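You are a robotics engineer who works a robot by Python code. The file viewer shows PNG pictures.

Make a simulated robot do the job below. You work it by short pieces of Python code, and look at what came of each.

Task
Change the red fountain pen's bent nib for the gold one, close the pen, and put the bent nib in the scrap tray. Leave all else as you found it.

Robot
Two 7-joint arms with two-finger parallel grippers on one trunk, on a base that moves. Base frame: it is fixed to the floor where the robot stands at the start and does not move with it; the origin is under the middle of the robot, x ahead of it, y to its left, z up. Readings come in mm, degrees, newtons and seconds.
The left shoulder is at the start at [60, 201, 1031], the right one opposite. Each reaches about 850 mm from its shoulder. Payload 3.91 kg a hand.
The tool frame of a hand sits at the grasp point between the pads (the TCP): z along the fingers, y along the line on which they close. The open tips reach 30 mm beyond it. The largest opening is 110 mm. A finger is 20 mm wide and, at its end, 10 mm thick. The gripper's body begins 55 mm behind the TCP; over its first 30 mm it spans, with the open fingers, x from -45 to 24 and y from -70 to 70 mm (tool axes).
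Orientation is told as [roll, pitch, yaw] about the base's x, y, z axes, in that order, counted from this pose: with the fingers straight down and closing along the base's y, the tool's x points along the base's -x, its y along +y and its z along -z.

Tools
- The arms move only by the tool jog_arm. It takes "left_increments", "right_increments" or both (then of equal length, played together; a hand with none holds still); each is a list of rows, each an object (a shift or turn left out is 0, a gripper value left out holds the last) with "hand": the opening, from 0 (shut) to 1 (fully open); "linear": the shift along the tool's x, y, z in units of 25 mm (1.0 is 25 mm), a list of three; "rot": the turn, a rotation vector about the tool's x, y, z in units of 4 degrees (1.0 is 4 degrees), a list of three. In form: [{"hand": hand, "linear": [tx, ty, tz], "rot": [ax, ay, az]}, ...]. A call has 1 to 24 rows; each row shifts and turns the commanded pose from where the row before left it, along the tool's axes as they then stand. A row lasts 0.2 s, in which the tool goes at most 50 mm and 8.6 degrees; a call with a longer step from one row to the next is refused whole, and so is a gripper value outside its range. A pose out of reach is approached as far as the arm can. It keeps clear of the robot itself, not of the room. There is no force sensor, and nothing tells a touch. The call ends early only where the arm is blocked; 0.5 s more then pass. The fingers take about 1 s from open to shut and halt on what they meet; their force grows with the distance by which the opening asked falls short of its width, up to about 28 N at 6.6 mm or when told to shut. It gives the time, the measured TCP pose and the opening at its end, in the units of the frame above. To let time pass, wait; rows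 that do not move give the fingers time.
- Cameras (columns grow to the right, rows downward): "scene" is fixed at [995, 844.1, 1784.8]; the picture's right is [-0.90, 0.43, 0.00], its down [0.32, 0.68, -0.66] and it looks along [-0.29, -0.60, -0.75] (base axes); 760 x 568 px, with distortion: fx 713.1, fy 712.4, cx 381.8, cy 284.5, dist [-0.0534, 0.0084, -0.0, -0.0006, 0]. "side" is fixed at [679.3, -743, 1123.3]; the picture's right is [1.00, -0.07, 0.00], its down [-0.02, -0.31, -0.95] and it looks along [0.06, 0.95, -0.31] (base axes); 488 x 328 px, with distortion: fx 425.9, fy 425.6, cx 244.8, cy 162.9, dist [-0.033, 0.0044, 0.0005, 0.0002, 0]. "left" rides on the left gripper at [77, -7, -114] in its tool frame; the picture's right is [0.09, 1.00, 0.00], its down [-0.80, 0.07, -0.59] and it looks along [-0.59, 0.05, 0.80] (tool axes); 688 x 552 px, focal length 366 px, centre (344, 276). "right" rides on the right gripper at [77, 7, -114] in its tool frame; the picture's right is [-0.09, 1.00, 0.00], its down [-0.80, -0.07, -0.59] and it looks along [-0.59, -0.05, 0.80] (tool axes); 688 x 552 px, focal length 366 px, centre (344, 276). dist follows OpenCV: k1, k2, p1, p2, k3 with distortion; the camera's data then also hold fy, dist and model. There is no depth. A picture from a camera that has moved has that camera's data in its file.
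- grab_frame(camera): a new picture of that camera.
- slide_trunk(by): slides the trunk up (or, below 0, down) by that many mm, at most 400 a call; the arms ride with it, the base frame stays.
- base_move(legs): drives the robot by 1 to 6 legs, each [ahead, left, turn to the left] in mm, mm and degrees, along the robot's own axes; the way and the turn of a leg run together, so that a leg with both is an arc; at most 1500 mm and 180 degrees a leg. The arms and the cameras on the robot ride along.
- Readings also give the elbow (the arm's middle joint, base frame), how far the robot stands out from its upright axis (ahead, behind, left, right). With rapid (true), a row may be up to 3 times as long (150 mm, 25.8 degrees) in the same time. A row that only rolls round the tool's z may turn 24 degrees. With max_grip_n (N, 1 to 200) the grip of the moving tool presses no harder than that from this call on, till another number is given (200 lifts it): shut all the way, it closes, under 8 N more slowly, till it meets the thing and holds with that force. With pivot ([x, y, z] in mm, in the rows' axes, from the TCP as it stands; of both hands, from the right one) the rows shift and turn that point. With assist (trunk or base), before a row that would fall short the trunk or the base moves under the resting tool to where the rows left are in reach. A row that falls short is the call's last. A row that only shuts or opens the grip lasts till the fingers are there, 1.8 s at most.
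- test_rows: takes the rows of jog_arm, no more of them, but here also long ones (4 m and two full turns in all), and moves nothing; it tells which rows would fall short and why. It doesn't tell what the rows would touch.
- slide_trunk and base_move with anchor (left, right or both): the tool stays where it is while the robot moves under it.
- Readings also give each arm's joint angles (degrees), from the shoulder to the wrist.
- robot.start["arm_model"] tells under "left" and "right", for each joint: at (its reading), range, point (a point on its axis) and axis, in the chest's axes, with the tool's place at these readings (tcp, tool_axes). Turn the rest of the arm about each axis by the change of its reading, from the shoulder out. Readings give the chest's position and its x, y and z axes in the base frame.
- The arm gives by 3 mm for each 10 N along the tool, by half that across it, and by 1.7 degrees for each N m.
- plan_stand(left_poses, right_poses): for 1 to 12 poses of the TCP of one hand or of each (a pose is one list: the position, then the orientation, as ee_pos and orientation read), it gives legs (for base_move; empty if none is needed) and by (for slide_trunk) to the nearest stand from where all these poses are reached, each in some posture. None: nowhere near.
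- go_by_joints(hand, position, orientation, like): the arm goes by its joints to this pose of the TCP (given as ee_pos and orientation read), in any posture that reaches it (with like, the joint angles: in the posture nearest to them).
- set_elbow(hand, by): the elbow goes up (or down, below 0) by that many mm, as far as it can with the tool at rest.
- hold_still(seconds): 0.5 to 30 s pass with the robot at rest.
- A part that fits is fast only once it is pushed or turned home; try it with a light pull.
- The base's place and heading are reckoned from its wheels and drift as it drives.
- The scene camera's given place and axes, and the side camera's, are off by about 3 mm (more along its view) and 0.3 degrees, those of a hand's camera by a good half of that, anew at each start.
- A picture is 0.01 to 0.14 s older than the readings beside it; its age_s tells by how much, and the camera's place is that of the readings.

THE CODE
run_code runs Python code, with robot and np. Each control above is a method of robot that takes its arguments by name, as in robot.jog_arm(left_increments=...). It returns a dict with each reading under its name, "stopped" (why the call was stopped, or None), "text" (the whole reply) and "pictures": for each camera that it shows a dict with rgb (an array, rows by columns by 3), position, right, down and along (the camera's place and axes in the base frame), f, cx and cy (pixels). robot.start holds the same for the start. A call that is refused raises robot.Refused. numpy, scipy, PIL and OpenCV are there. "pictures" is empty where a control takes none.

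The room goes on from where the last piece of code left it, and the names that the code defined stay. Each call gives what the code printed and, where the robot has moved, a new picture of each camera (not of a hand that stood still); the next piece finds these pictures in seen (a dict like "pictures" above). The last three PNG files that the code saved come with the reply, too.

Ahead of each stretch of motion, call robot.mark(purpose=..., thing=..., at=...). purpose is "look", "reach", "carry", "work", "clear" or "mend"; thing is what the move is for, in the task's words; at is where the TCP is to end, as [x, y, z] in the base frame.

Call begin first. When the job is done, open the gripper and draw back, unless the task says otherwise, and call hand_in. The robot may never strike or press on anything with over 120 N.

Request:
begin()

```text
The code runs in /workdir/runs/start0.
clock: 0.0
left_ee_pos: [336.2, 291.4, 945.2]
left_orientation: [-0.1, 0.1, 0.0]
left_gripper_width: 109.9
left_joint angles: [5.6, 5.7, -3.6, 122.5, -25.3, 51.2, 6.7]
left_elbow: [96.2, 321.8, 1346.7]
right_ee_pos: [443.8, -32.4, 904.3]
right_orientation: [0.0, 0.0, -0.1]
right_gripper_width: 109.8
right_joint angles: [-23.1, 41.3, 3.8, 98.3, -26.1, 52.6, 44.4]
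right_elbow: [268.6, -205.4, 1300.8]
trunk travel left (down, up): [-475.0, 115.0]
robot x, y, heading: [0.9, 1.2, -0.0]
stands out: [500.0, 287.0, 385.0, 293.0]
chest position: [2.1, 1.6, 1031.5]
chest axes: [[1.0, 0.0, -0.0016], [0.0, 1.0, -0.0006], [0.0016, 0.0006, 1.0]]
at 0 s; pictures: scene, right, left, side
```

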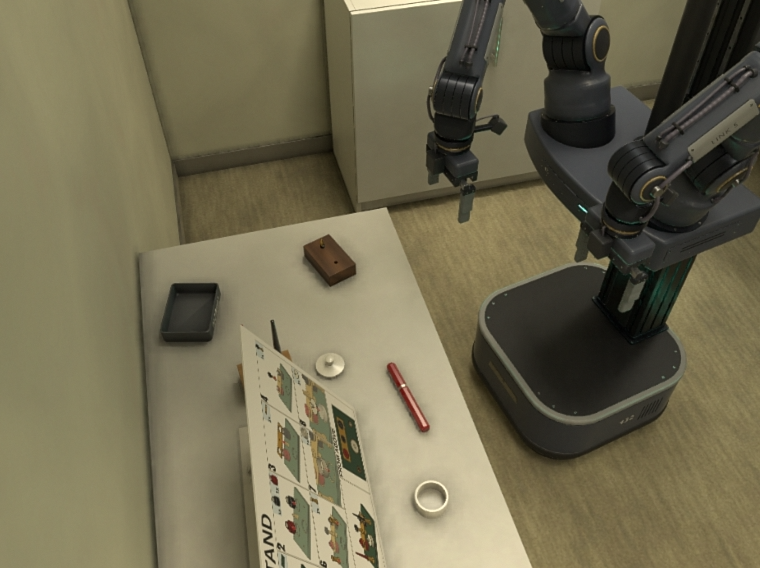

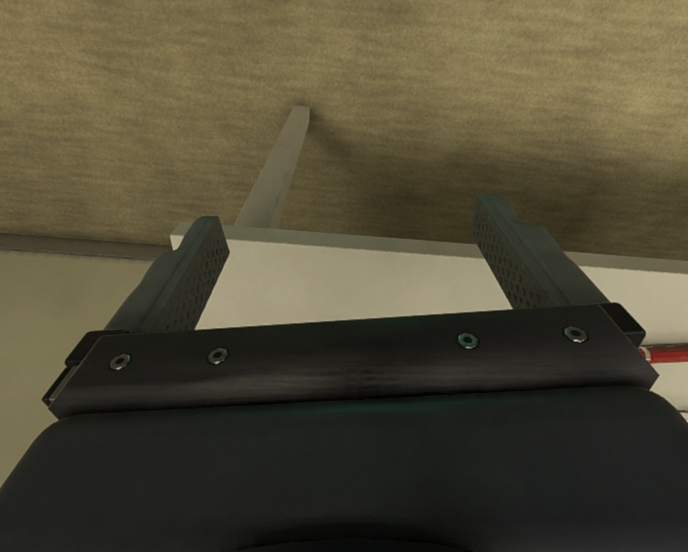

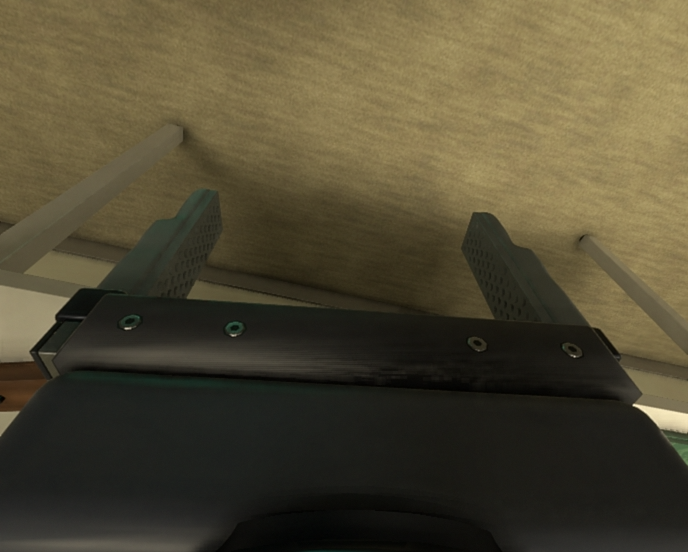

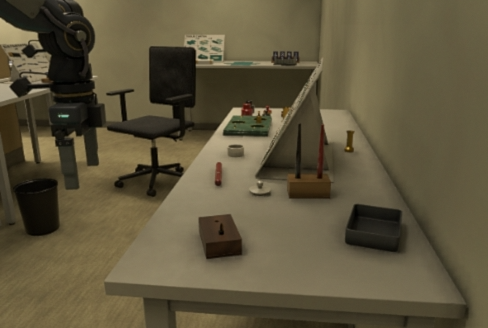

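```python
from PIL import Image
import cv2, json
st=robot.start
print(st.keys())
for k,v in st['pictures'].items():
    print(k,{a:(b if a!='rgb' else b.shape) for a,b in v.items()})
print(st['arm_model'])
def crop(pic,box,s,name):
    im=Image.fromarray(pic['rgb']).crop(box)
    im=im.resize((int(im.width*s),int(im.height*s)),Image.BICUBIC); im.save(name)
P=st['pictures']
crop(P['scene'],(150,200,470,540),3.2,'a.png')
crop(P['side'],(170,90,430,280),4.5,'b.png')
```

```text
dict_keys(['stopped', 'text', 'clock', 'left_ee_pos', 'left_orientation', 'left_gripper_width', 'left_joint angles', 'left_elbow', 'right_ee_pos', 'right_orientation', 'right_gripper_width', 'right_joint angles', 'right_elbow', 'trunk travel left (down, up)', 'robot x, y, heading', 'stands out', 'chest position', 'chest axes', 'pictures', 'arm_model'])
scene {'position': array([ 995. ,  844.1, 1784.8]), 'right': array([-0.903 ,  0.4297,  0.    ]), 'down': array([ 0.3215,  0.6757, -0.6634]), 'along': array([-0.2851, -0.599 , -0.7483]), 'f': 713.1, 'cx': 381.8, 'cy': 284.5, 'fy': 712.4, 'dist': array([-0.0534,  0.0084, -0.    , -0.0006,  0.    ]), 'model': 'radial', 'age_s': 0.079, 'rgb': (568, 760, 3)}
right {'position': array([ 368.4,  -25.5, 1017.6]), 'right': array([ 0.0895,  0.996 , -0.0011]), 'down': array([ 0.8013, -0.0713,  0.594 ]), 'along': array([ 0.5915, -0.054 , -0.8045]), 'f': 365.5, 'cx': 344.0, 'cy': 276.0, 'age_s': 0.039, 'rgb': (552, 688, 3)}
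left {'position': array([ 259.1,  285.2, 1059.3]), 'right': array([-8.810e-02,  9.961e-01, -3.000e-04]), 'down': array([0.8015, 0.0711, 0.5937]), 'along': array([ 0.5914,  0.0521, -0.8047]), 'f': 365.5, 'cx': 344.0, 'cy': 276.0, 'age_s': 0.049, 'rgb': (552, 688, 3)}
side {'position': array([ 679.3, -743. , 1123.3]), 'right': array([ 0.9978, -0.0661,  0.    ]), 'down': array([-0.0204, -0.3071, -0.9515]), 'along': array([ 0.0629,  0.9494, -0.3078]), 'f': 425.9, 'cx': 244.8, 'cy': 162.9, 'fy': 425.6, 'dist': array([-0.033 ,  0.0044,  0.0005,  0.0002,  0.    ]), 'model': 'radial', 'age_s': 0.111, 'rgb': (328, 488, 3)}
{'left': {'at': [5.59, 5.73, -3.57, 122.55, -25.26, 51.22, 6.74], 'range': [[-129.0, 129.0], [-84.0, 118.0], [-147.0, 147.0], [2.0, 152.0], [-164.0, 164.0], [-115.0, 115.0], [-172.0, 172.0]], 'point': [[58.6, 145.7, -150.8], [58.3, 200.7, 0.4], [68.3, 236.2, 94.9], [91.4, 319.0, 315.4], [168.8, 309.9, 253.0], [333.4, 290.5, 120.5], [333.5, 290.6, 50.5]], 'axis': [[-0.0015, 0.3423, 0.9396], [-0.0969, 0.9351, -0.3408], [-0.0978, -0.3497, -0.9317], [-0.1585, 0.9297, -0.3324], [-0.7756, 0.0911, 0.6247], [0.1174, 0.9931, 0.0009], [-0.0022, -0.0007, 1.0]], 'slides': [False, False, False, False, False, False, False], 'tcp': [333.8, 290.7, -84.5], 'tool_axes': [[-1.0, 0.0001, -0.0022], [0.0001, 1.0, 0.0007], [0.0022, 0.0007, -1.0]]}, 'right': {'at': [-23.07, 41.28, 3.78, 98.35, -26.11, 52.57, 44.37], 'range': [[-129.0, 129.0], [-84.0, 118.0], [-147.0, 147.0], [2.0, 152.0], [-164.0, 164.0], [-115.0, 115.0], [-172.0, 172.0]], 'point': [[58.6, -146.8, -151.0], [58.3, -202.1, 0.2], [119.8, -203.6, 80.9], [263.1, -207.3, 269.1], [320.0, -151.8, 208.6], [440.9, -34.0, 80.1], [441.1, -33.9, 10.1]], 'axis': [[0.0015, 0.3435, -0.9392], [-0.3924, 0.864, 0.3154], [0.6057, -0.0154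, 0.7956], [-0.4372, 0.829, 0.3488], [0.5699, 0.5554, -0.6056], [-0.6988, 0.7154, -0.0016], [0.003, 0.0008, -1.0]], 'slides': [False, False, False, False, False, False, False], 'tcp': [441.5, -33.8, -124.9], 'tool_axes': [[-1.0, 0.0008, -0.003], [0.0008, 1.0, 0.0008], [0.003, 0.0008, -1.0]]}}
at 0 s; pictures: a.png, b.png
```

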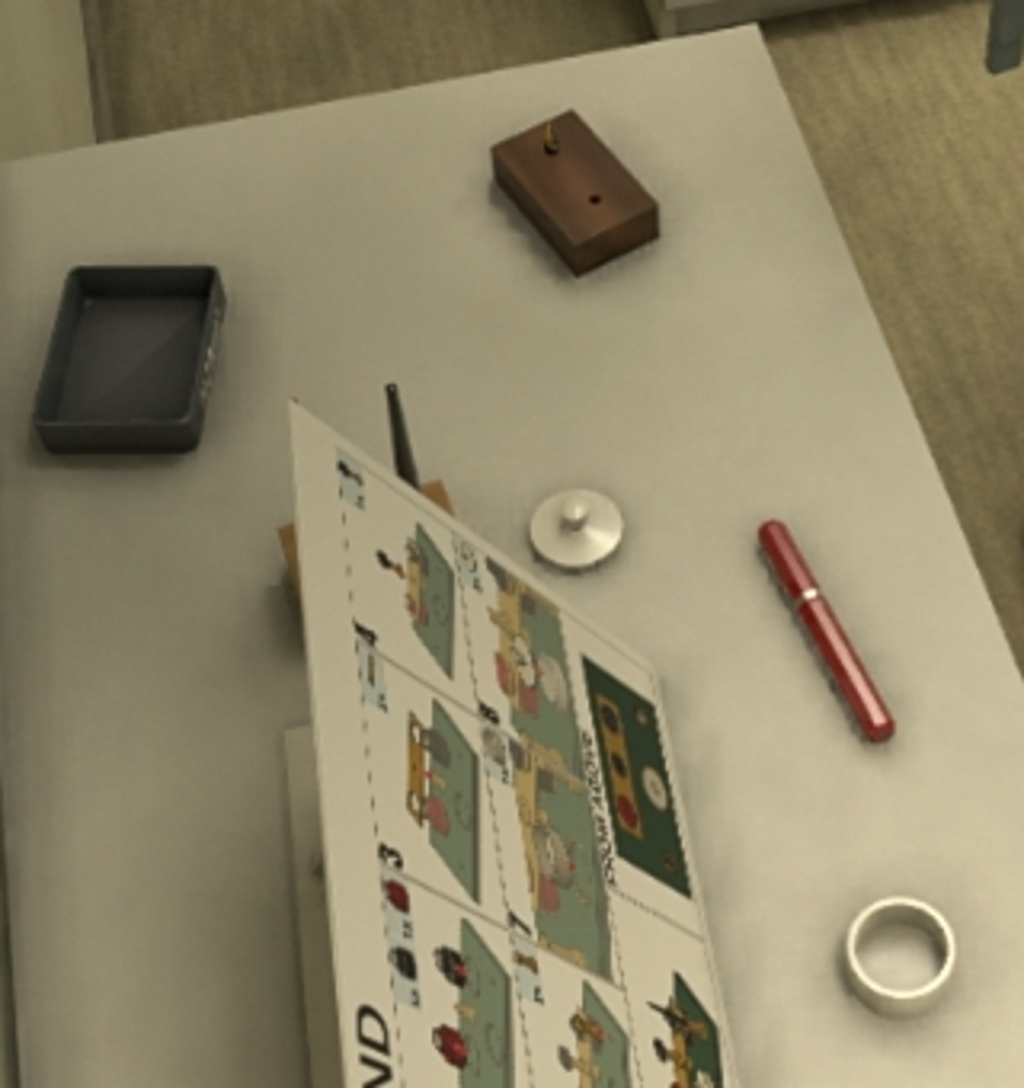

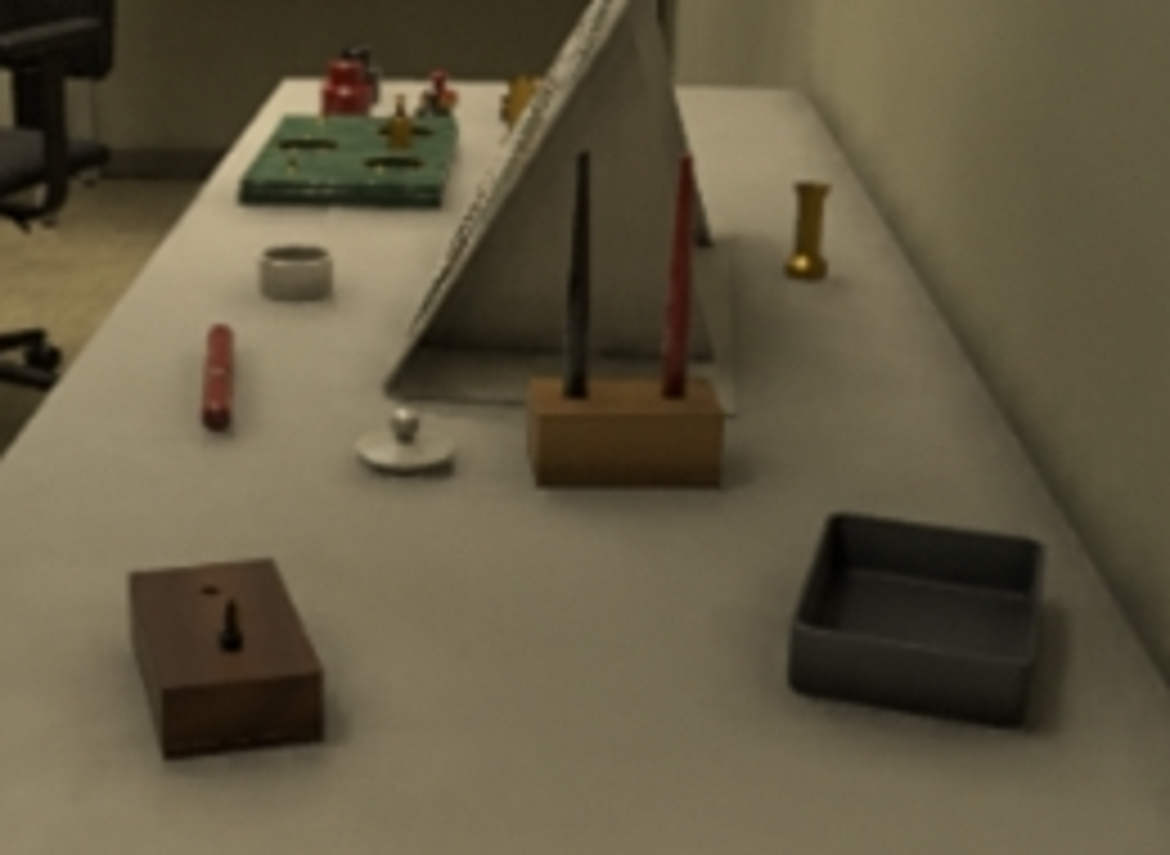

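```python
from scipy.spatial.transform import Rotation as Rot
def ray(p,u,v):
    fx=p['f'];fy=p.get('fy',fx)
    if 'dist' in p:
        K=np.array([[fx,0,p['cx']],[0,fy,p['cy']],[0,0,1.]])
        x,y=cv2.undistortPoints(np.array([[[u,v]]],float),K,np.array(p['dist'],float))[0,0]
    else: x=(u-p['cx'])/fx;y=(v-p['cy'])/fy
    d=np.array(p['along'])+x*np.array(p['right'])+y*np.array(p['down'])
    return np.array(p['position'],float),d/np.linalg.norm(d)
def proj(p,X):
    X=np.atleast_2d(np.array(X,float))-p['position']
    z=X@p['along'];x=X@p['right']/z;y=X@p['down']/z
    if 'dist' in p:
        k1,k2,p1,p2,k3=p['dist'];r2=x*x+y*y;f=1+k1*r2+k2*r2**2+k3*r2**3
        x,y=x*f+2*p1*x*y+p2*(r2+2*x*x),y*f+p1*(r2+2*y*y)+2*p2*x*y
    return np.c_[p['cx']+p['f']*x,p['cy']+p.get('fy',p['f'])*y].squeeze()
def tri(*obs):
    A=np.zeros((3,3));b=np.zeros(3);rs=[ray(*o) for o in obs]
    for o,d in rs:
        M=np.eye(3)-np.outer(d,d);A+=M;b+=M@o
    X=np.linalg.solve(A,b)
    return X.round(1),[round(float(np.linalg.norm(np.cross(X-o,d))),1) for o,d in rs]
def onz(p,u,v,z):
    o,d=ray(p,u,v);return (o+d*(z-o[2])/d[2]).round(1)
sc=lambda x,y:(P['scene'],150+x/3.2-.5,200+y/3.2-.5)
sd=lambda x,y:(P['side'],170+x/4.5-.5,90+y/4.5-.5)
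print('pen cap end',tri(sc(770,532),sd(216,416)))
print('pen far end',tri(sc(880,728),sd(221,335)))
print('nib base',tri(sc(551,149),sd(231,645)))
print('nib tip',tri(sc(549,122),sd(232,598)))
print('hole',tri(sc(595,199),sd(210,591)))
print('block c1',tri(sc(573,110),sd(163,688)))
print('block c2',tri(sc(491,149),sd(323,671)))
print('block c3',tri(sc(575,245),sd(274,560)))
print('block c4',tri(sc(658,204),sd(130,573)))
print('table corner',tri(sc(757,25),(P['side'],105,282)))
print('knob',tri(sc(574,513),sd(404,420)))
print('tray',tri(sc(220,266),sd(793,623)),tri(sc(72,267),sd(1035,660)),tri(sc(36,420),sd(1043,541)),tri(sc(192,422),sd(835,515)))
print('black pen top',tri(sc(391,386),sd(583,153)))
crop(P['scene'],(370,350,450,445),11,'a.png')
crop(P['scene'],(295,225,365,295),14,'b.png')
crop(P['side'],(190,205,250,265),16,'c.png')
```

```text
pen cap end (array([676.6, 207.2, 769.3]), [0.7, 0.7])
pen far end (array([679.9, 340.6, 770.9]), [1.1, 1.1])
nib base (array([680.4, -93.9, 789.8]), [1.4, 1.4])
nib tip (array([680.2, -96.1, 810.5]), [2.2, 2.2])
hole (array([672.4, -44.4, 788.7]), [1.6, 1.6])
block c1 (array([ 654.9, -121.5,  787.7]), [1.9, 1.9])
block c2 (array([ 713.4, -112.1,  787.4]), [1.9, 1.9])
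block c3 (array([698.2, -15.4, 788.3]), [2.3, 2.3])
block c4 (array([639.8, -24.5, 788.3]), [1.6, 1.6])
table corner (array([ 502.2, -174.8,  754.7]), [2.4, 2.4])
knob (array([770.9, 159.1, 782.7]), [1.2, 1.2])
tray (array([894. , -90.1, 789.3]), [3.7, 3.7]) (array([ 973.5, -127.7,  789.6]), [4.3, 4.3]) (array([1020.6,  -24.2,  789.6]), [4.4, 4.4]) (array([942.6,  13.5, 788. ]), [4.6, 4.6])
black pen top (array([853.8, 146.4, 921.9]), [1.7, 1.7])
at 0 s; pictures: a.png, b.png, c.png
```

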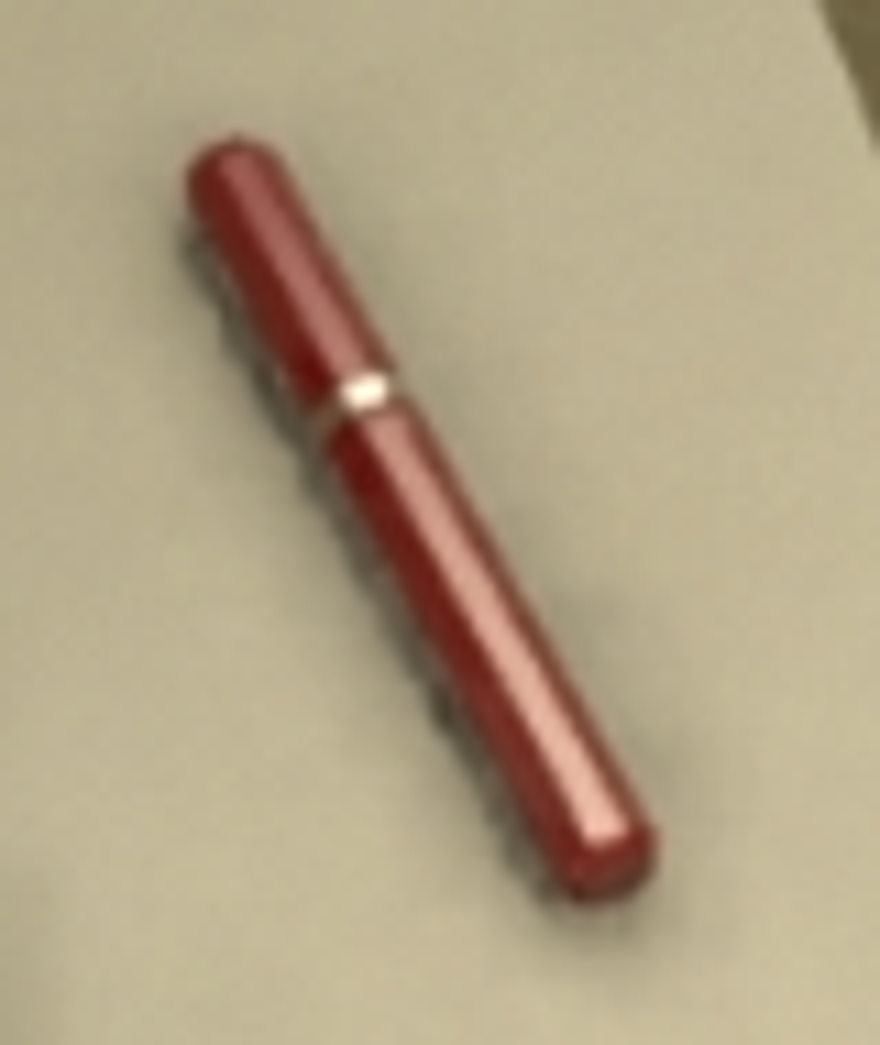

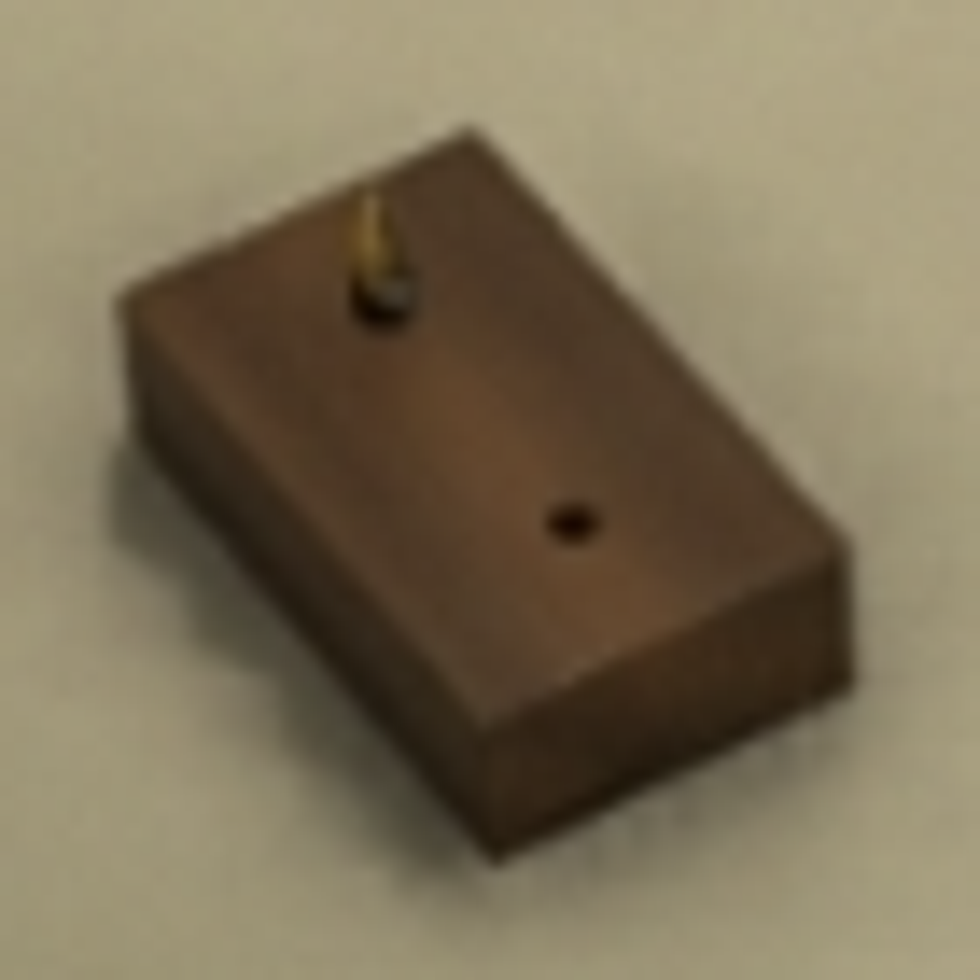

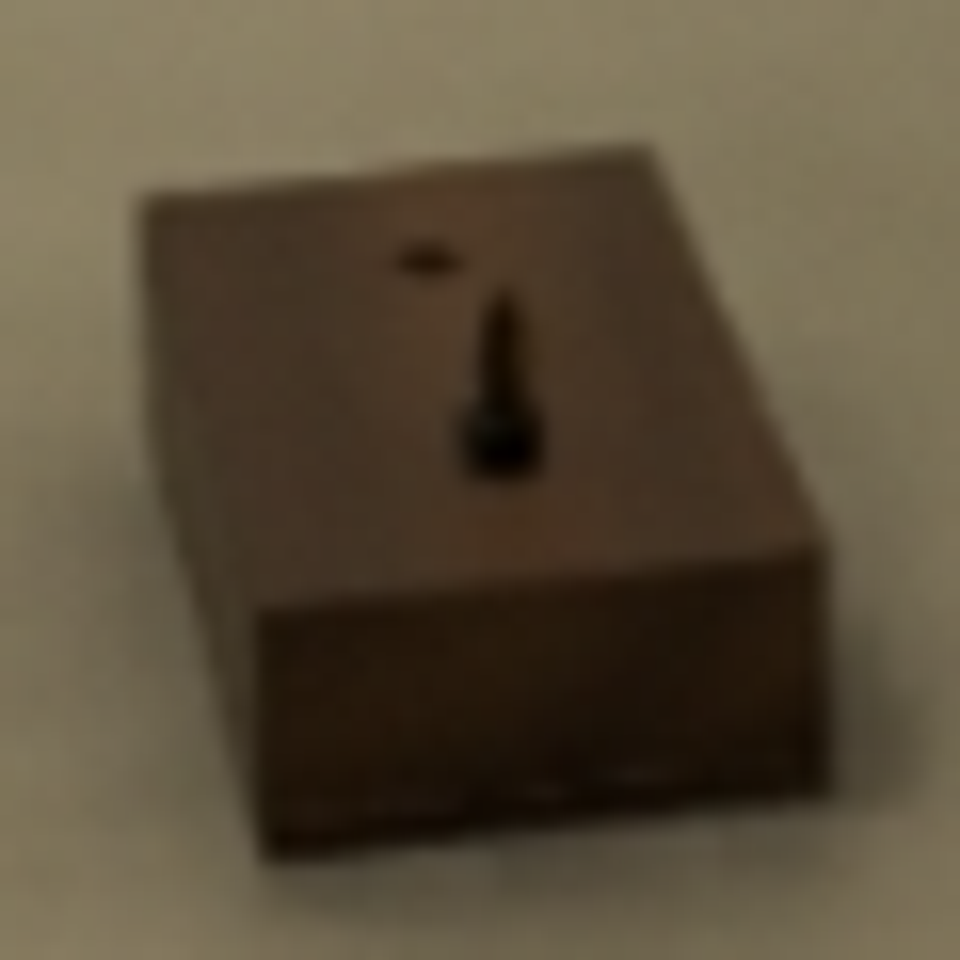

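```python
print('leg foot R cam',onz(P['right'],295,106,0),onz(P['right'],310,108,0),onz(P['right'],309,122,0))
print('leg foot L cam',onz(P['left'],172,124,0),onz(P['left'],183,128,0),onz(P['left'],183,141,0), onz(P['left'],583,237,0))
for z in (0,200,250,300):
    print(z,[onz(P['scene'],u,v,z)[:2] for u,v in [(480,310),(485,340),(520,395),(560,420),(600,420),(675,385),(682,350),(500,290),(575,265)]])
print('table edge',[onz(P['scene'],u,v,760) for u,v in [(387,208),(470,410),(534,567),(139,253),(158,567)]])
print('board bottom',tri(sc(655,665),sd(387,385)), 'top',tri(sc(291,402),(P['side'],322,58)))
print('block bottom',tri(sc(578,277),sd(274,615)), onz(*sd(164,757),760),onz(*sd(324,740),760),onz(*sc(578,277),760),onz(*sc(658,238),760))
print('cup',tri(sc(900,948),sd(296,253)))
Lp=[[678,290,790,0,0,90],[640,80,900,0,-90,90]]
R0=np.diag([-1.,1,-1])
def Rm(o): return Rot.from_euler('xyz',o,degrees=True).as_matrix()@R0
def eul(R): return Rot.from_matrix(R@R0).as_euler('xyz',degrees=True)
RLh=np.array([[0,0,1],[-1,0,0],[0,-1,0]],float).T
print(np.linalg.det(RLh),eul(RLh),Rm([0,0,90]).round(2))
Lp[1][3:]=list(eul(RLh))
Rp=[[680,-94,820,0,0,0],[640,60,1020,0,0,0],[950,-57,810,0,-25,0]]
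print(Rm([0,-25,0]).round(2))
print(robot.plan_stand(left_poses=Lp,right_poses=Rp))
```

```text
leg foot R cam [ 563.1 -170.9    0. ] [ 571.3 -133.1    0. ] [ 605.1 -140.6    0. ]
leg foot L cam [ 560.9 -164.3    0. ] [ 569. -136.    0.] [ 604.8 -142.     0. ] [ 806.  1134.2    0. ]
0 [array([  74.7, -347.6]), array([ 122.9, -235.6]), array([134.2, -15.7]), array([ 76.1, 106.3]), array([-28.3, 156.9]), array([-306.4,  157.9]), array([-414.1,   65.4]), array([ -29.7, -393.5]), array([-324.4, -379.8])]
200 [array([ 177.9, -214.1]), array([ 220.6, -114.6]), array([230.6,  80.6]), array([179.1, 189. ]), array([ 86.4, 233.9]), array([-160.6,  234.8]), array([-256.2,  152.6]), array([  85.1, -254.8]), array([-176.5, -242.7])]
250 [array([ 203.6, -180.7]), array([245.1, -84.3]), array([254.8, 104.7]), array([204.8, 209.7]), array([115. , 253.1]), array([-124.1,  254. ]), array([-216.7,  174.4]), array([ 113.8, -220.1]), array([-139.6, -208.4])]
300 [array([ 229.4, -147.3]), array([269.5, -54.1]), array([278.9, 128.8]), array([230.6, 230.4]), array([143.7, 272.4]), array([-87.6, 273.2]), array([-177.3,  196.2]), array([ 142.6, -185.5]), array([-102.6, -174.1])]
table edge [array([ 501.2, -167.8,  760. ]), array([592. , 339.3, 760. ]), array([640.2, 606.4, 760. ]), array([1009. , -262.5,  760. ]), array([1127.4,  375.5,  760. ])]
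board bottom (array([769. , 255.7, 767.6]), [3.3, 3.3]) top (array([ 917.5,  241.5, 1052.6]), [4.0, 4.0])
block bottom (array([698.4, -13.5, 762. ]), [2.0, 2.0]) [ 656.4 -123.5  760. ] [ 715.4 -115.1  760. ] [695.7 -15.2 760. ] [639.5 -23.5 760. ]
cup (array([730.4, 456.4, 788. ]), [0.5, 0.5])
solution.py:74: UserWarning: Gimbal lock detected. Setting third angle to zero since it is not possible to uniquely determine all angles.
1.0 [-90.  90.   0.] [[-0. -1.  0.]
 [-1.  0.  0.]
 [ 0.  0. -1.]]
[[-0.91  0.    0.42]
 [ 0.    1.    0.  ]
 [-0.42  0.   -0.91]]
{'stopped': None, 'text': 'legs: [[300.0, 75.0, 0.0]]\nby: 0.0', 'legs': [[300.0, 75.0, 0.0]], 'by': 0.0, 'pictures': {}}
at 0 s; pictures: scene, side
```

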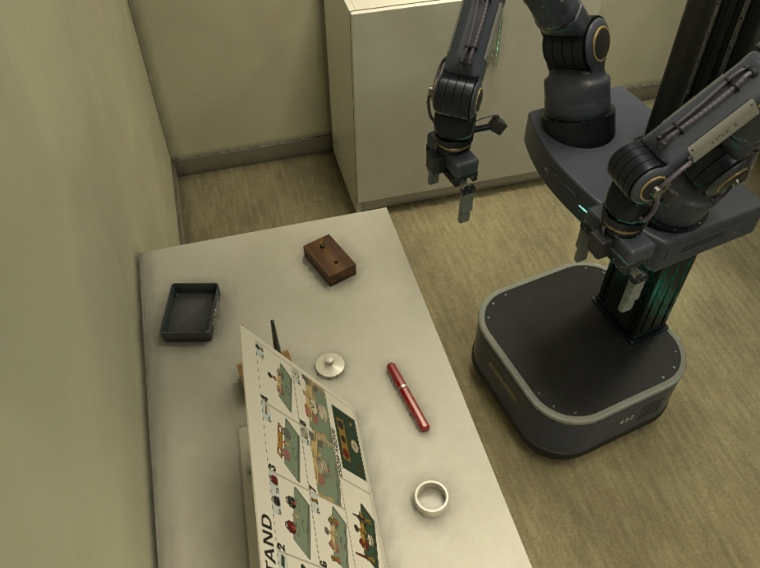

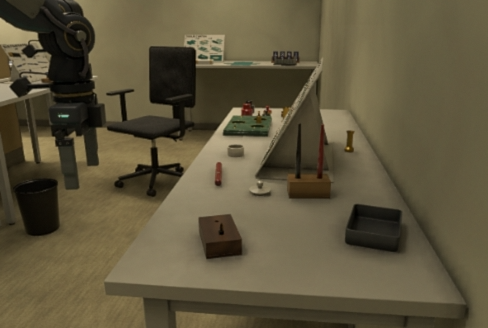

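```python
import warnings; warnings.filterwarnings('ignore')
robot.mark(purpose='reach',thing='red fountain pen',at=[576,331,945])
r=robot.base_move(legs=[[240,40,0]])
print(r['text'])
last=r
```

```text
clock: 2.1
left_ee_pos: [574.7, 331.8, 944.7]
left_orientation: [-0.2, 0.2, 0.0]
left_gripper_width: 109.9
left_joint angles: [5.6, 5.8, -3.6, 122.5, -25.2, 51.3, 6.7]
left_elbow: [332.7, 357.9, 1348.7]
right_ee_pos: [684.5, 7.0, 904.5]
right_orientation: [-0.1, 0.1, -0.1]
right_gripper_width: 109.8
right_joint angles: [-23.0, 41.3, 3.8, 98.3, -26.1, 52.7, 44.3]
right_elbow: [503.9, -166.5, 1300.1]
trunk travel left (down, up): [-475.0, 115.0]
robot x, y, heading: [241.3, 41.5, 0.2]
stands out: [501.0, 287.0, 385.0, 293.0]
chest position: [241.1, 40.7, 1031.5]
chest axes: [[1.0, 0.0007, -0.0018], [-0.0007, 1.0, -0.0007], [0.0018, 0.0007, 1.0]]
at 2 s; pictures: scene, right, left, side
```

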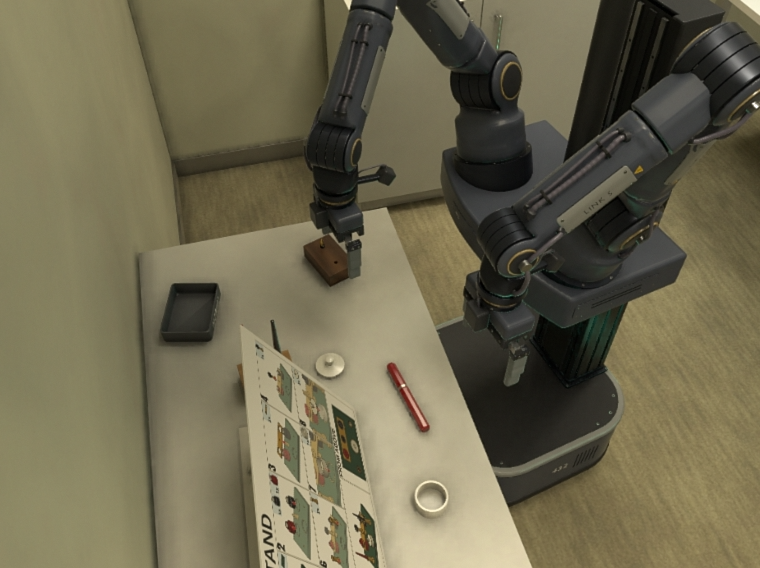

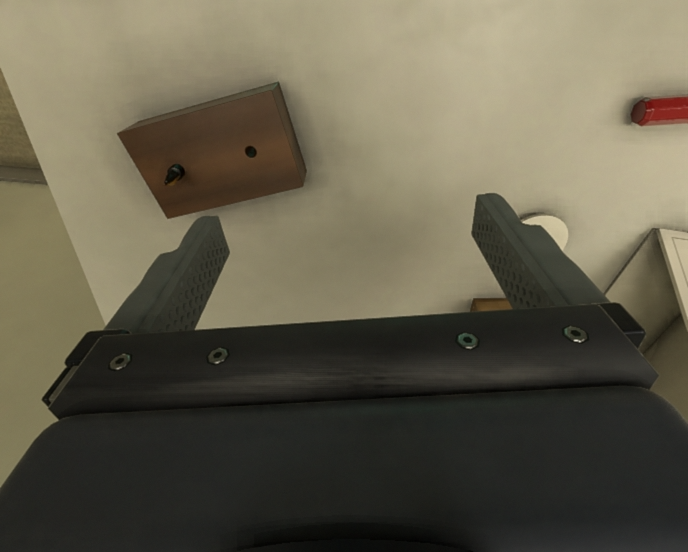

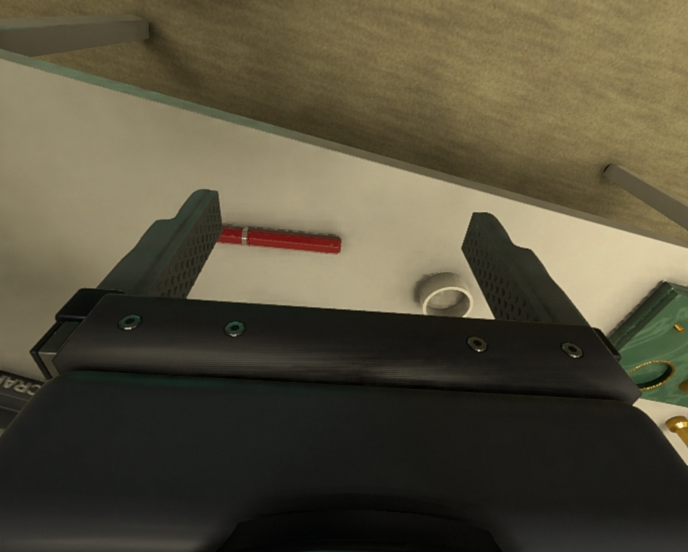

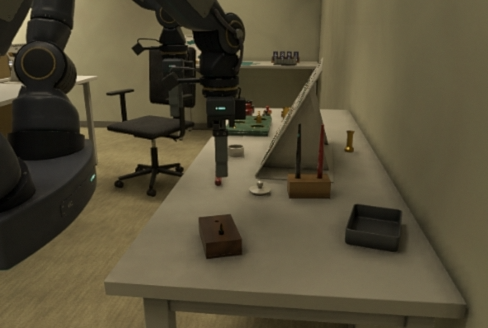

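```python
S1=dict(seen)
crop(S1['right'],(110,70,320,230),5,'a.png')
crop(S1['left'],(200,200,360,280),7,'b.png')
crop(S1['right'],(608,70,688,150),10,'c.png')
for k in ('left','right'): print({a:b for a,b in S1[k].items() if a!='rgb'})
```

```text
{'position': array([ 499.4,  326.3, 1058.2]), 'right': array([-8.98e-02,  9.96e-01, -7.00e-04]), 'down': array([0.8022, 0.0727, 0.5926]), 'along': array([ 0.5902,  0.0526, -0.8055]), 'f': 365.5, 'cx': 344.0, 'cy': 276.0, 'age_s': 0.054}
{'position': array([ 607.6,   13.9, 1018. ]), 'right': array([ 0.0898,  0.9959, -0.002 ]), 'down': array([ 0.8024, -0.0712,  0.5925]), 'along': array([ 0.5899, -0.0548, -0.8056]), 'f': 365.5, 'cx': 344.0, 'cy': 276.0, 'age_s': 0.044}
at 2 s; pictures: a.png, b.png, c.png
```

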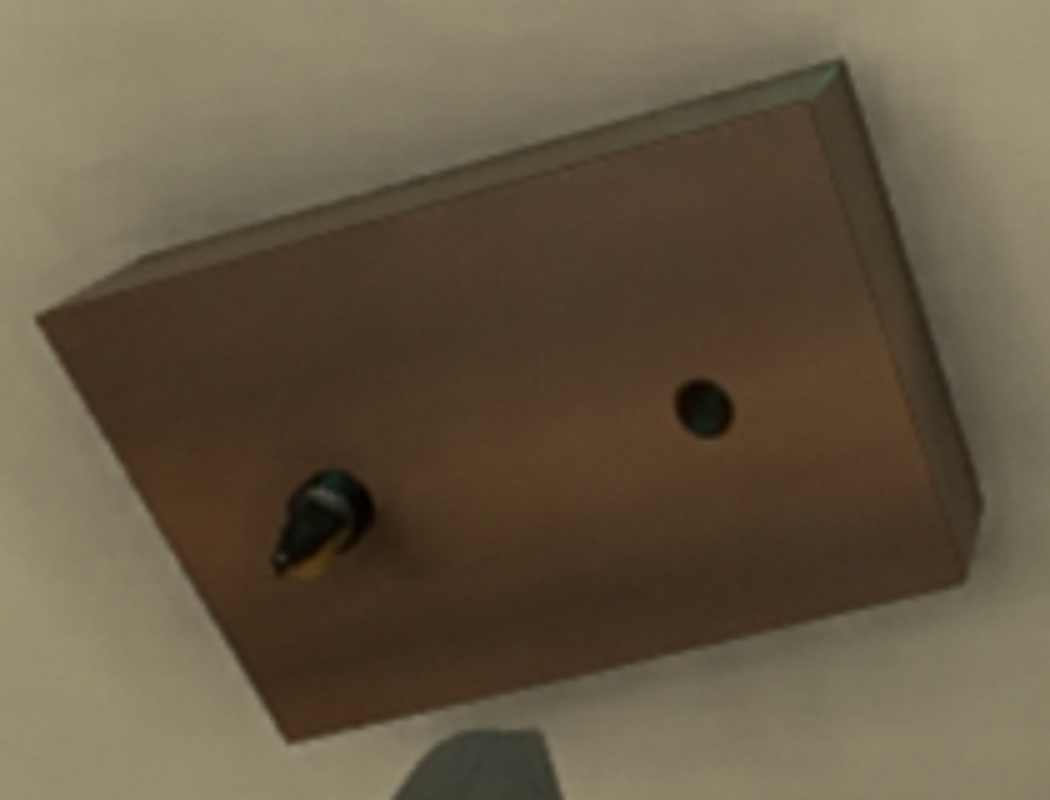

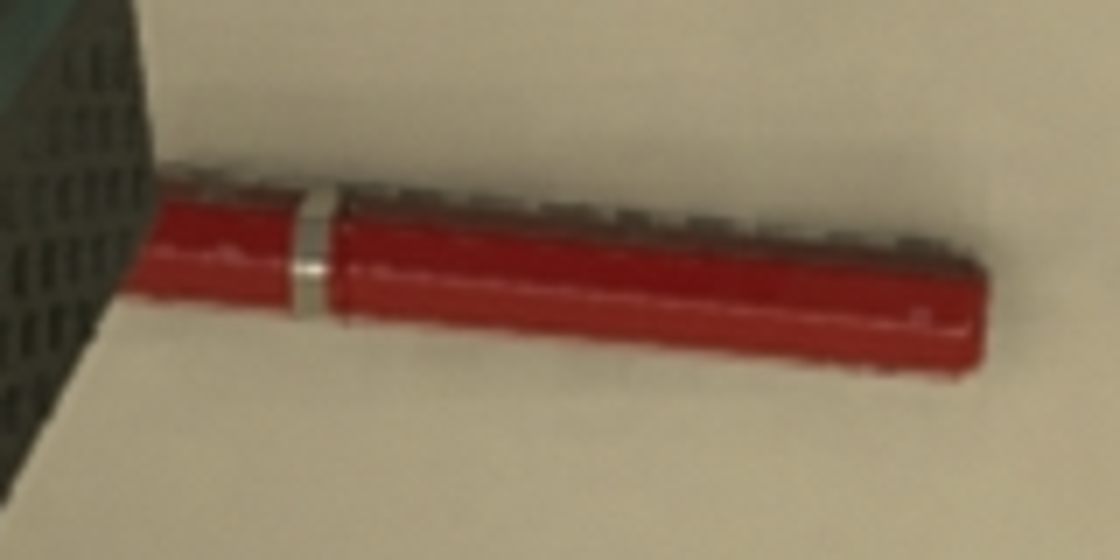

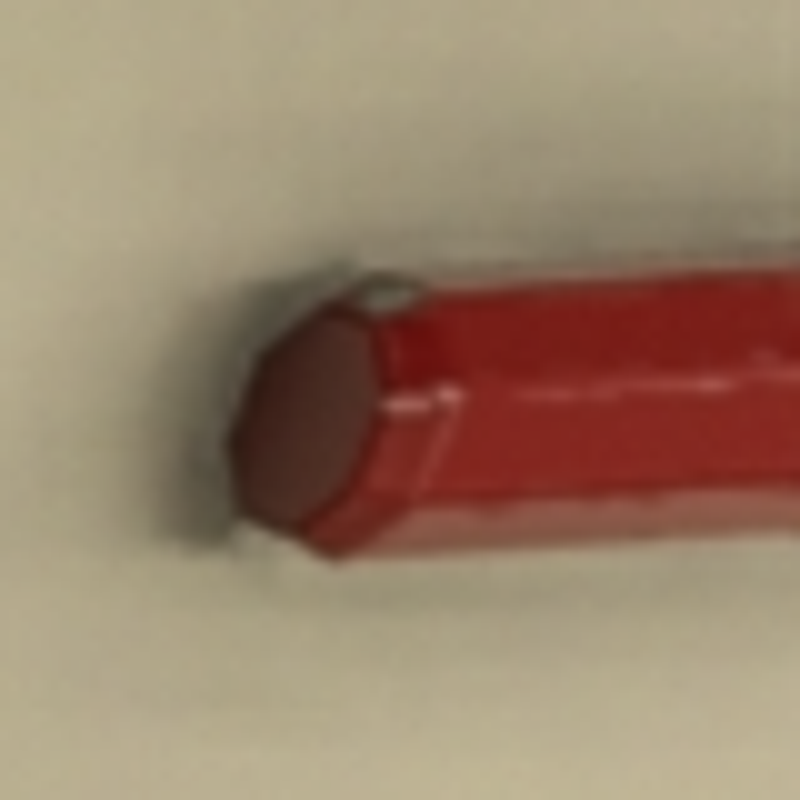

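```python
c1=lambda x,y:(S1['right'],110+x/5-.5,70+y/5-.5)
c2=lambda x,y:(S1['left'],200+x/7-.5,200+y/7-.5)
print('band',onz(*c2(316,252),768),'end',onz(*c2(985,318),768),'capend',onz(S1['right'],608+30.5-.5,70+42-.5,768))
print('hole',onz(*c1(705,408),788),'corners',[onz(*c1(*q),788) for q in [(37,318),(808,104),(967,580),(289,744)]])
def pose(h,r=None):
    r=r or last
    return np.array(r[h+'_ee_pos'],float),Rm(r[h+'_orientation'])
CMD={h:pose(h) for h in ('left','right')}
GR={'left':1.,'right':1.}
from scipy.interpolate import CubicSpline, PchipInterpolator
def ease(n):
    t=np.arange(1,n+1)/n
    return 0.5*(t*t*(3-2*t))+0.5*t if n>2 else t
def mk(h,poses,hands=None,start=None):
    p,R=start or CMD[h]; rows=[]
    for i,(q,Q) in enumerate(poses):
        row={'linear':[float(x) for x in R.T@(q-p)/25],'rot':[float(x) for x in Rot.from_matrix(R.T@Q).as_rotvec(degrees=True)/4]}
        if hands is not None and hands[i] is not None: row['hand']=float(np.clip(hands[i],0,1))
        rows.append(row);p,R=q,Q
    return rows
def path(h,tp,tR,n,via=None,rspan=(0,1),start=None):
    p,R=start or CMD[h]; tp=np.array(tp,float); tR=R if tR is None else tR
    s=ease(n); rv=Rot.from_matrix(R.T@tR).as_rotvec()
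    if via:
        pts=np.array([p]+[np.array(v,float) for v in via]+[tp]);d=np.r_[0,np.cumsum(np.linalg.norm(np.diff(pts,axis=0),axis=1))];d/=d[-1]
        Q=PchipInterpolator(d,pts)(s)
    else: Q=p+s[:,None]*(tp-p)
    sr=np.clip((s-rspan[0])/(rspan[1]-rspan[0]),0,1)
    return [(Q[i],R@Rot.from_rotvec(rv*sr[i]).as_matrix()) for i in range(n)]
def show(r):
    print('t',r['clock'],'stopped',r['stopped'])
    for h in ('left','right'):
        p,R=pose(h,r)
        print(h,p,r[h+'_orientation'],'w',r[h+'_gripper_width'],'err',(p-CMD[h][0]).round(1),Rot.from_matrix(R@CMD[h][1].T).as_rotvec(degrees=True).round(2),'q',r[h+'_joint angles'])
def go(L=None,Rr=None,hl=None,hr=None,test=False,**kw):
    global last
    a={}
    for h,ps,hd in (('left',L,hl),('right',Rr,hr)):
        if ps is None: continue
        if hd is not None and np.isscalar(hd): hd=list(GR[h]+(hd-GR[h])*np.minimum(1,np.arange(1,len(ps)+1)/max(1,len(ps)*.6)))
        a[h+'_increments']=mk(h,ps,hd)
        if not test and hd is not None: GR[h]=[x for x in hd if x is not None][-1]
    if test:
        for k,v in a.items(): print(k,'max step',max(np.linalg.norm(x['linear'])*25 for x in v).round(1),max(np.linalg.norm(x['rot'])*4 for x in v).round(1))
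        print(robot.test_rows(**a)['text']);return
    r=robot.jog_arm(**a,**kw);last=r
    if L is not None: CMD['left']=L[-1]
    if Rr is not None: CMD['right']=Rr[-1]
    show(r);return r
Lh=path('left',[678,277,850],Rm([0,0,88.6]),14)
go(L=Lh,hl=.4,test=True)
```

```text
band [674.6 250.9 768. ] end [676.7 338.5 768. ] capend [677.7 195.1 768. ]
hole [674.4 -51.2 788. ] corners [array([ 656.5, -129.5,  788. ]), array([641.8, -31.3, 788. ]), array([699.7, -22.1, 788. ]), array([ 715.1, -120.5,  788. ])]
left_increments max step 13.4 7.9
every row is in reach
at 2 s; pictures: scene, side
```

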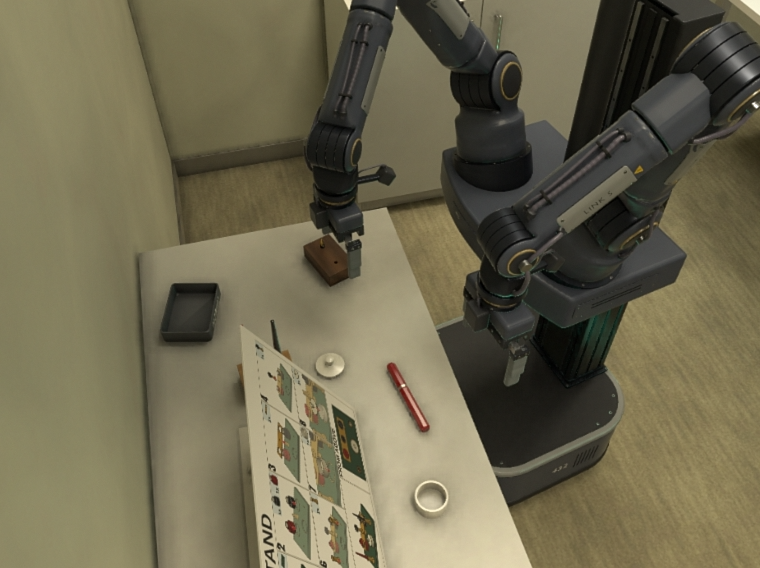

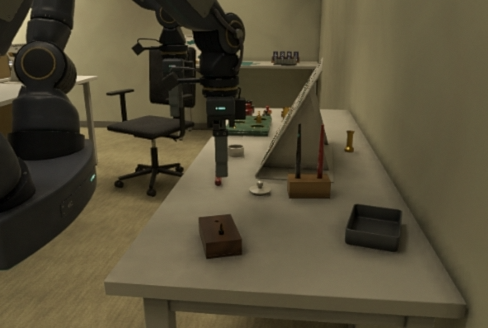

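```python
robot.mark(purpose='reach',thing='red fountain pen',at=[675,276,792])
r=go(L=path('left',[675.5,276,835],Rm([0,0,88.6]),14),hl=.4)
```

```text
t 6.0 stopped None
left [675.2 275.8 836.4] [-0.1, 0.0, 88.6] w 43.8 err [-0.3 -0.2  1.4] [-0.  -0.1 -0. ] q [-10.6, 36.7, -19.1, 109.5, -15.5, 34.4, 96.4]
right [684.1   6.8 904.7] [-0.1, 0.1, -0.1] w 109.8 err [-0.4 -0.2  0.2] [0. 0. 0.] q [-23.1, 41.2, 3.8, 98.4, -26.1, 52.6, 44.4]
at 6 s; pictures: scene, left, side
```

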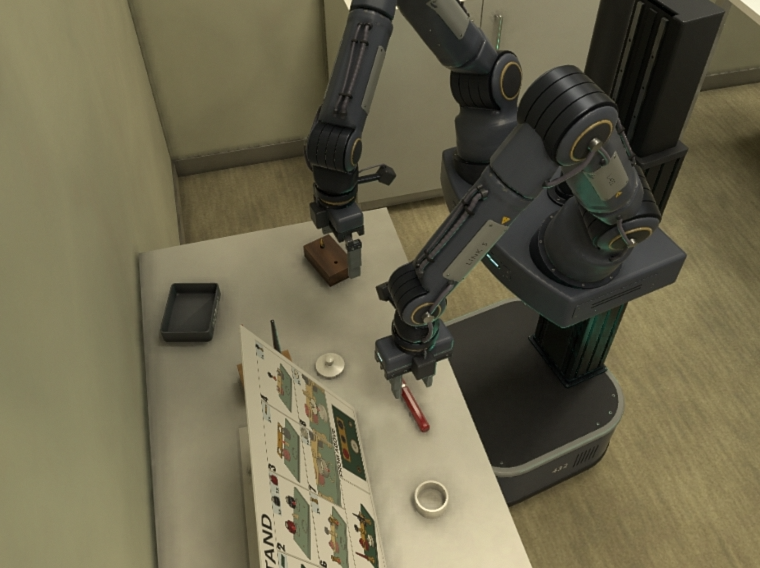

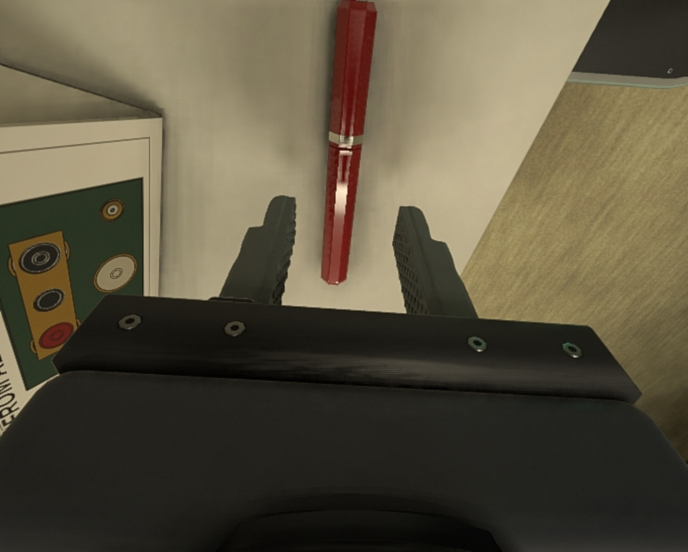

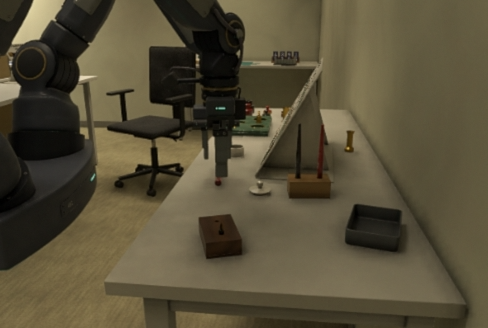

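```python
S2=dict(seen)
crop(S2['left'],(300,0,400,170),6,'a.png')
crop(S2['left'],(260,120,440,310),6,'b.png')
print({a:b for a,b in S2['left'].items() if a!='rgb'})
```

```text
{'position': array([679.9, 198.2, 948.9]), 'right': array([-0.998 , -0.0639, -0.002 ]), 'down': array([-0.0526,  0.8029,  0.5937]), 'along': array([-0.0364,  0.5926, -0.8047]), 'f': 365.5, 'cx': 344.0, 'cy': 276.0, 'age_s': 0.037}
at 6 s; pictures: a.png, b.png
```

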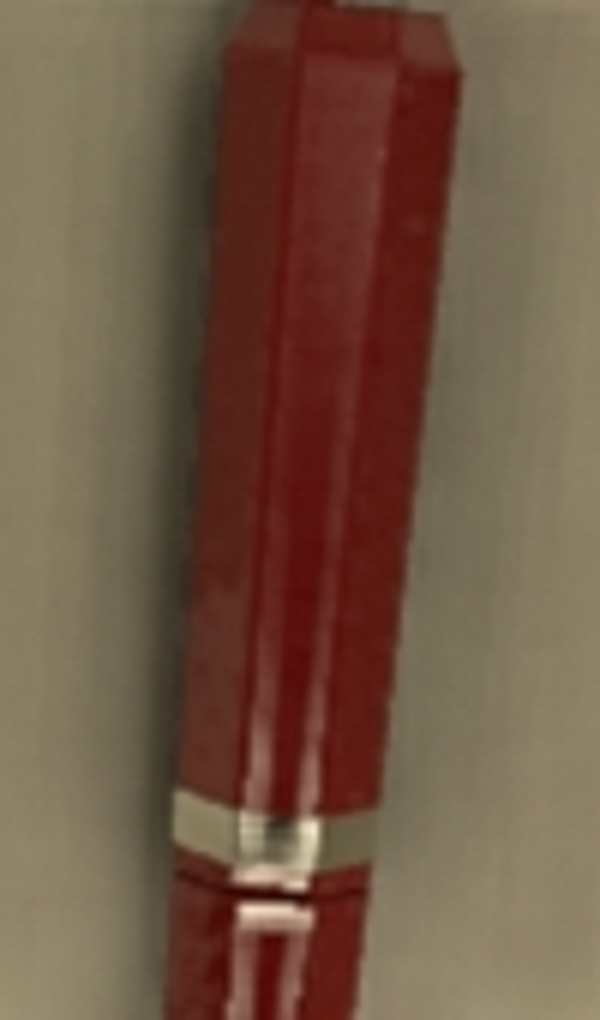

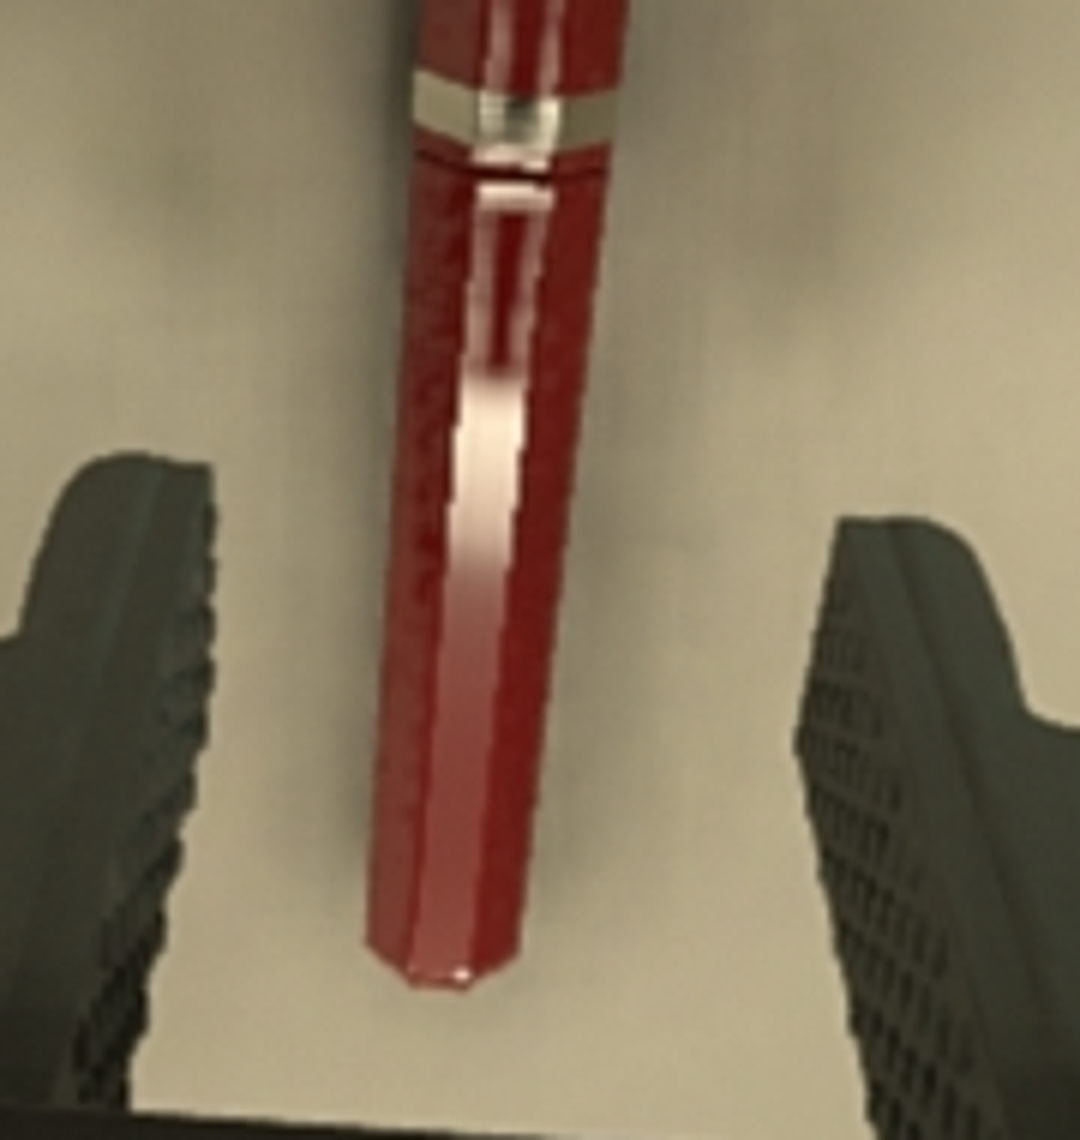

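```python
c3=lambda x,y:(S2['left'],260+x/6-.5,120+y/6-.5)
c4=lambda x,y:(S2['left'],300+x/6-.5,y/6-.5)
print(tri(c2(311,268),c3(558,122)),tri(c2(965,331),c3(470,975)))
zt=775
for nm,q in dict(bandL=c3(478,122),bandR=c3(558,122),endL=c3(412,975),endR=c3(470,975),seam=c3(513,177),capL=c4(303,52),capR=c4(396,58)).items(): print(nm,onz(*q,zt))
print('width',onz(*c3(405,300),zt-4.7),onz(*c3(592,320),zt-4.7))
def intool(pic,r,h):
    p,R=pose(h,r)
    q=dict(pic);q['position']=R.T@(pic['position']-p)
    for k in('right','down','along'):q[k]=R.T@pic[k]
    return q
T=intool(S2['left'],last,'left');print({a:b for a,b in T.items() if a!='rgb'})
for q in [c3(212,465),c3(838,518),c3(795,745)]:
    print(onz(T,q[1],q[2],30))
T1=intool(S1['left'],dict(left_ee_pos=[574.7, 331.8, 944.7],left_orientation=[-0.2, 0.2, 0.0]),'left');print({a:b for a,b in T1.items() if a!='rgb'})
```

```text
(array([673.9, 249.9, 771.3]), [1.5, 1.5]) (array([676.1, 335.2, 770.8]), [1.2, 1.2])
bandL [679.3 248.1 775. ]
bandR [673.1 247.7 775. ]
endL [681.2 331.3 775. ]
endR [675.4 331.  775. ]
seam [676.3 252.1 775. ]
capL [677.9 198.6 775. ]
capR [671.9 198.6 775. ]
width [684.5 264.3 770.3] [668.8 265.  770.3]
{'position': array([  77.46200437,   -6.79087342, -112.48831903]), 'right': array([8.82642390e-02, 9.96142844e-01, 2.61404036e-04]), 'down': array([-0.80137519,  0.07116458, -0.59382511]), 'along': array([-0.59153377,  0.05227203,  0.80460999]), 'f': 365.5, 'cx': 344.0, 'cy': 276.0, 'age_s': 0.037}
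[ 11.8 -21.6  30. ]
[11.6 22.5 30. ]
[-7.2 22.6 30. ]
{'position': array([  75.69573018,   -5.89523551, -113.21657401]), 'right': array([ 0.08979701,  0.99599747, -0.00246324]), 'down': array([-0.80012655,  0.07062124, -0.59564673]), 'along': array([-0.59300812,  0.05540419,  0.80324641]), 'f': 365.5, 'cx': 344.0, 'cy': 276.0, 'age_s': 0.054}
at 6 s; pictures: none, as the robot has not moved
```

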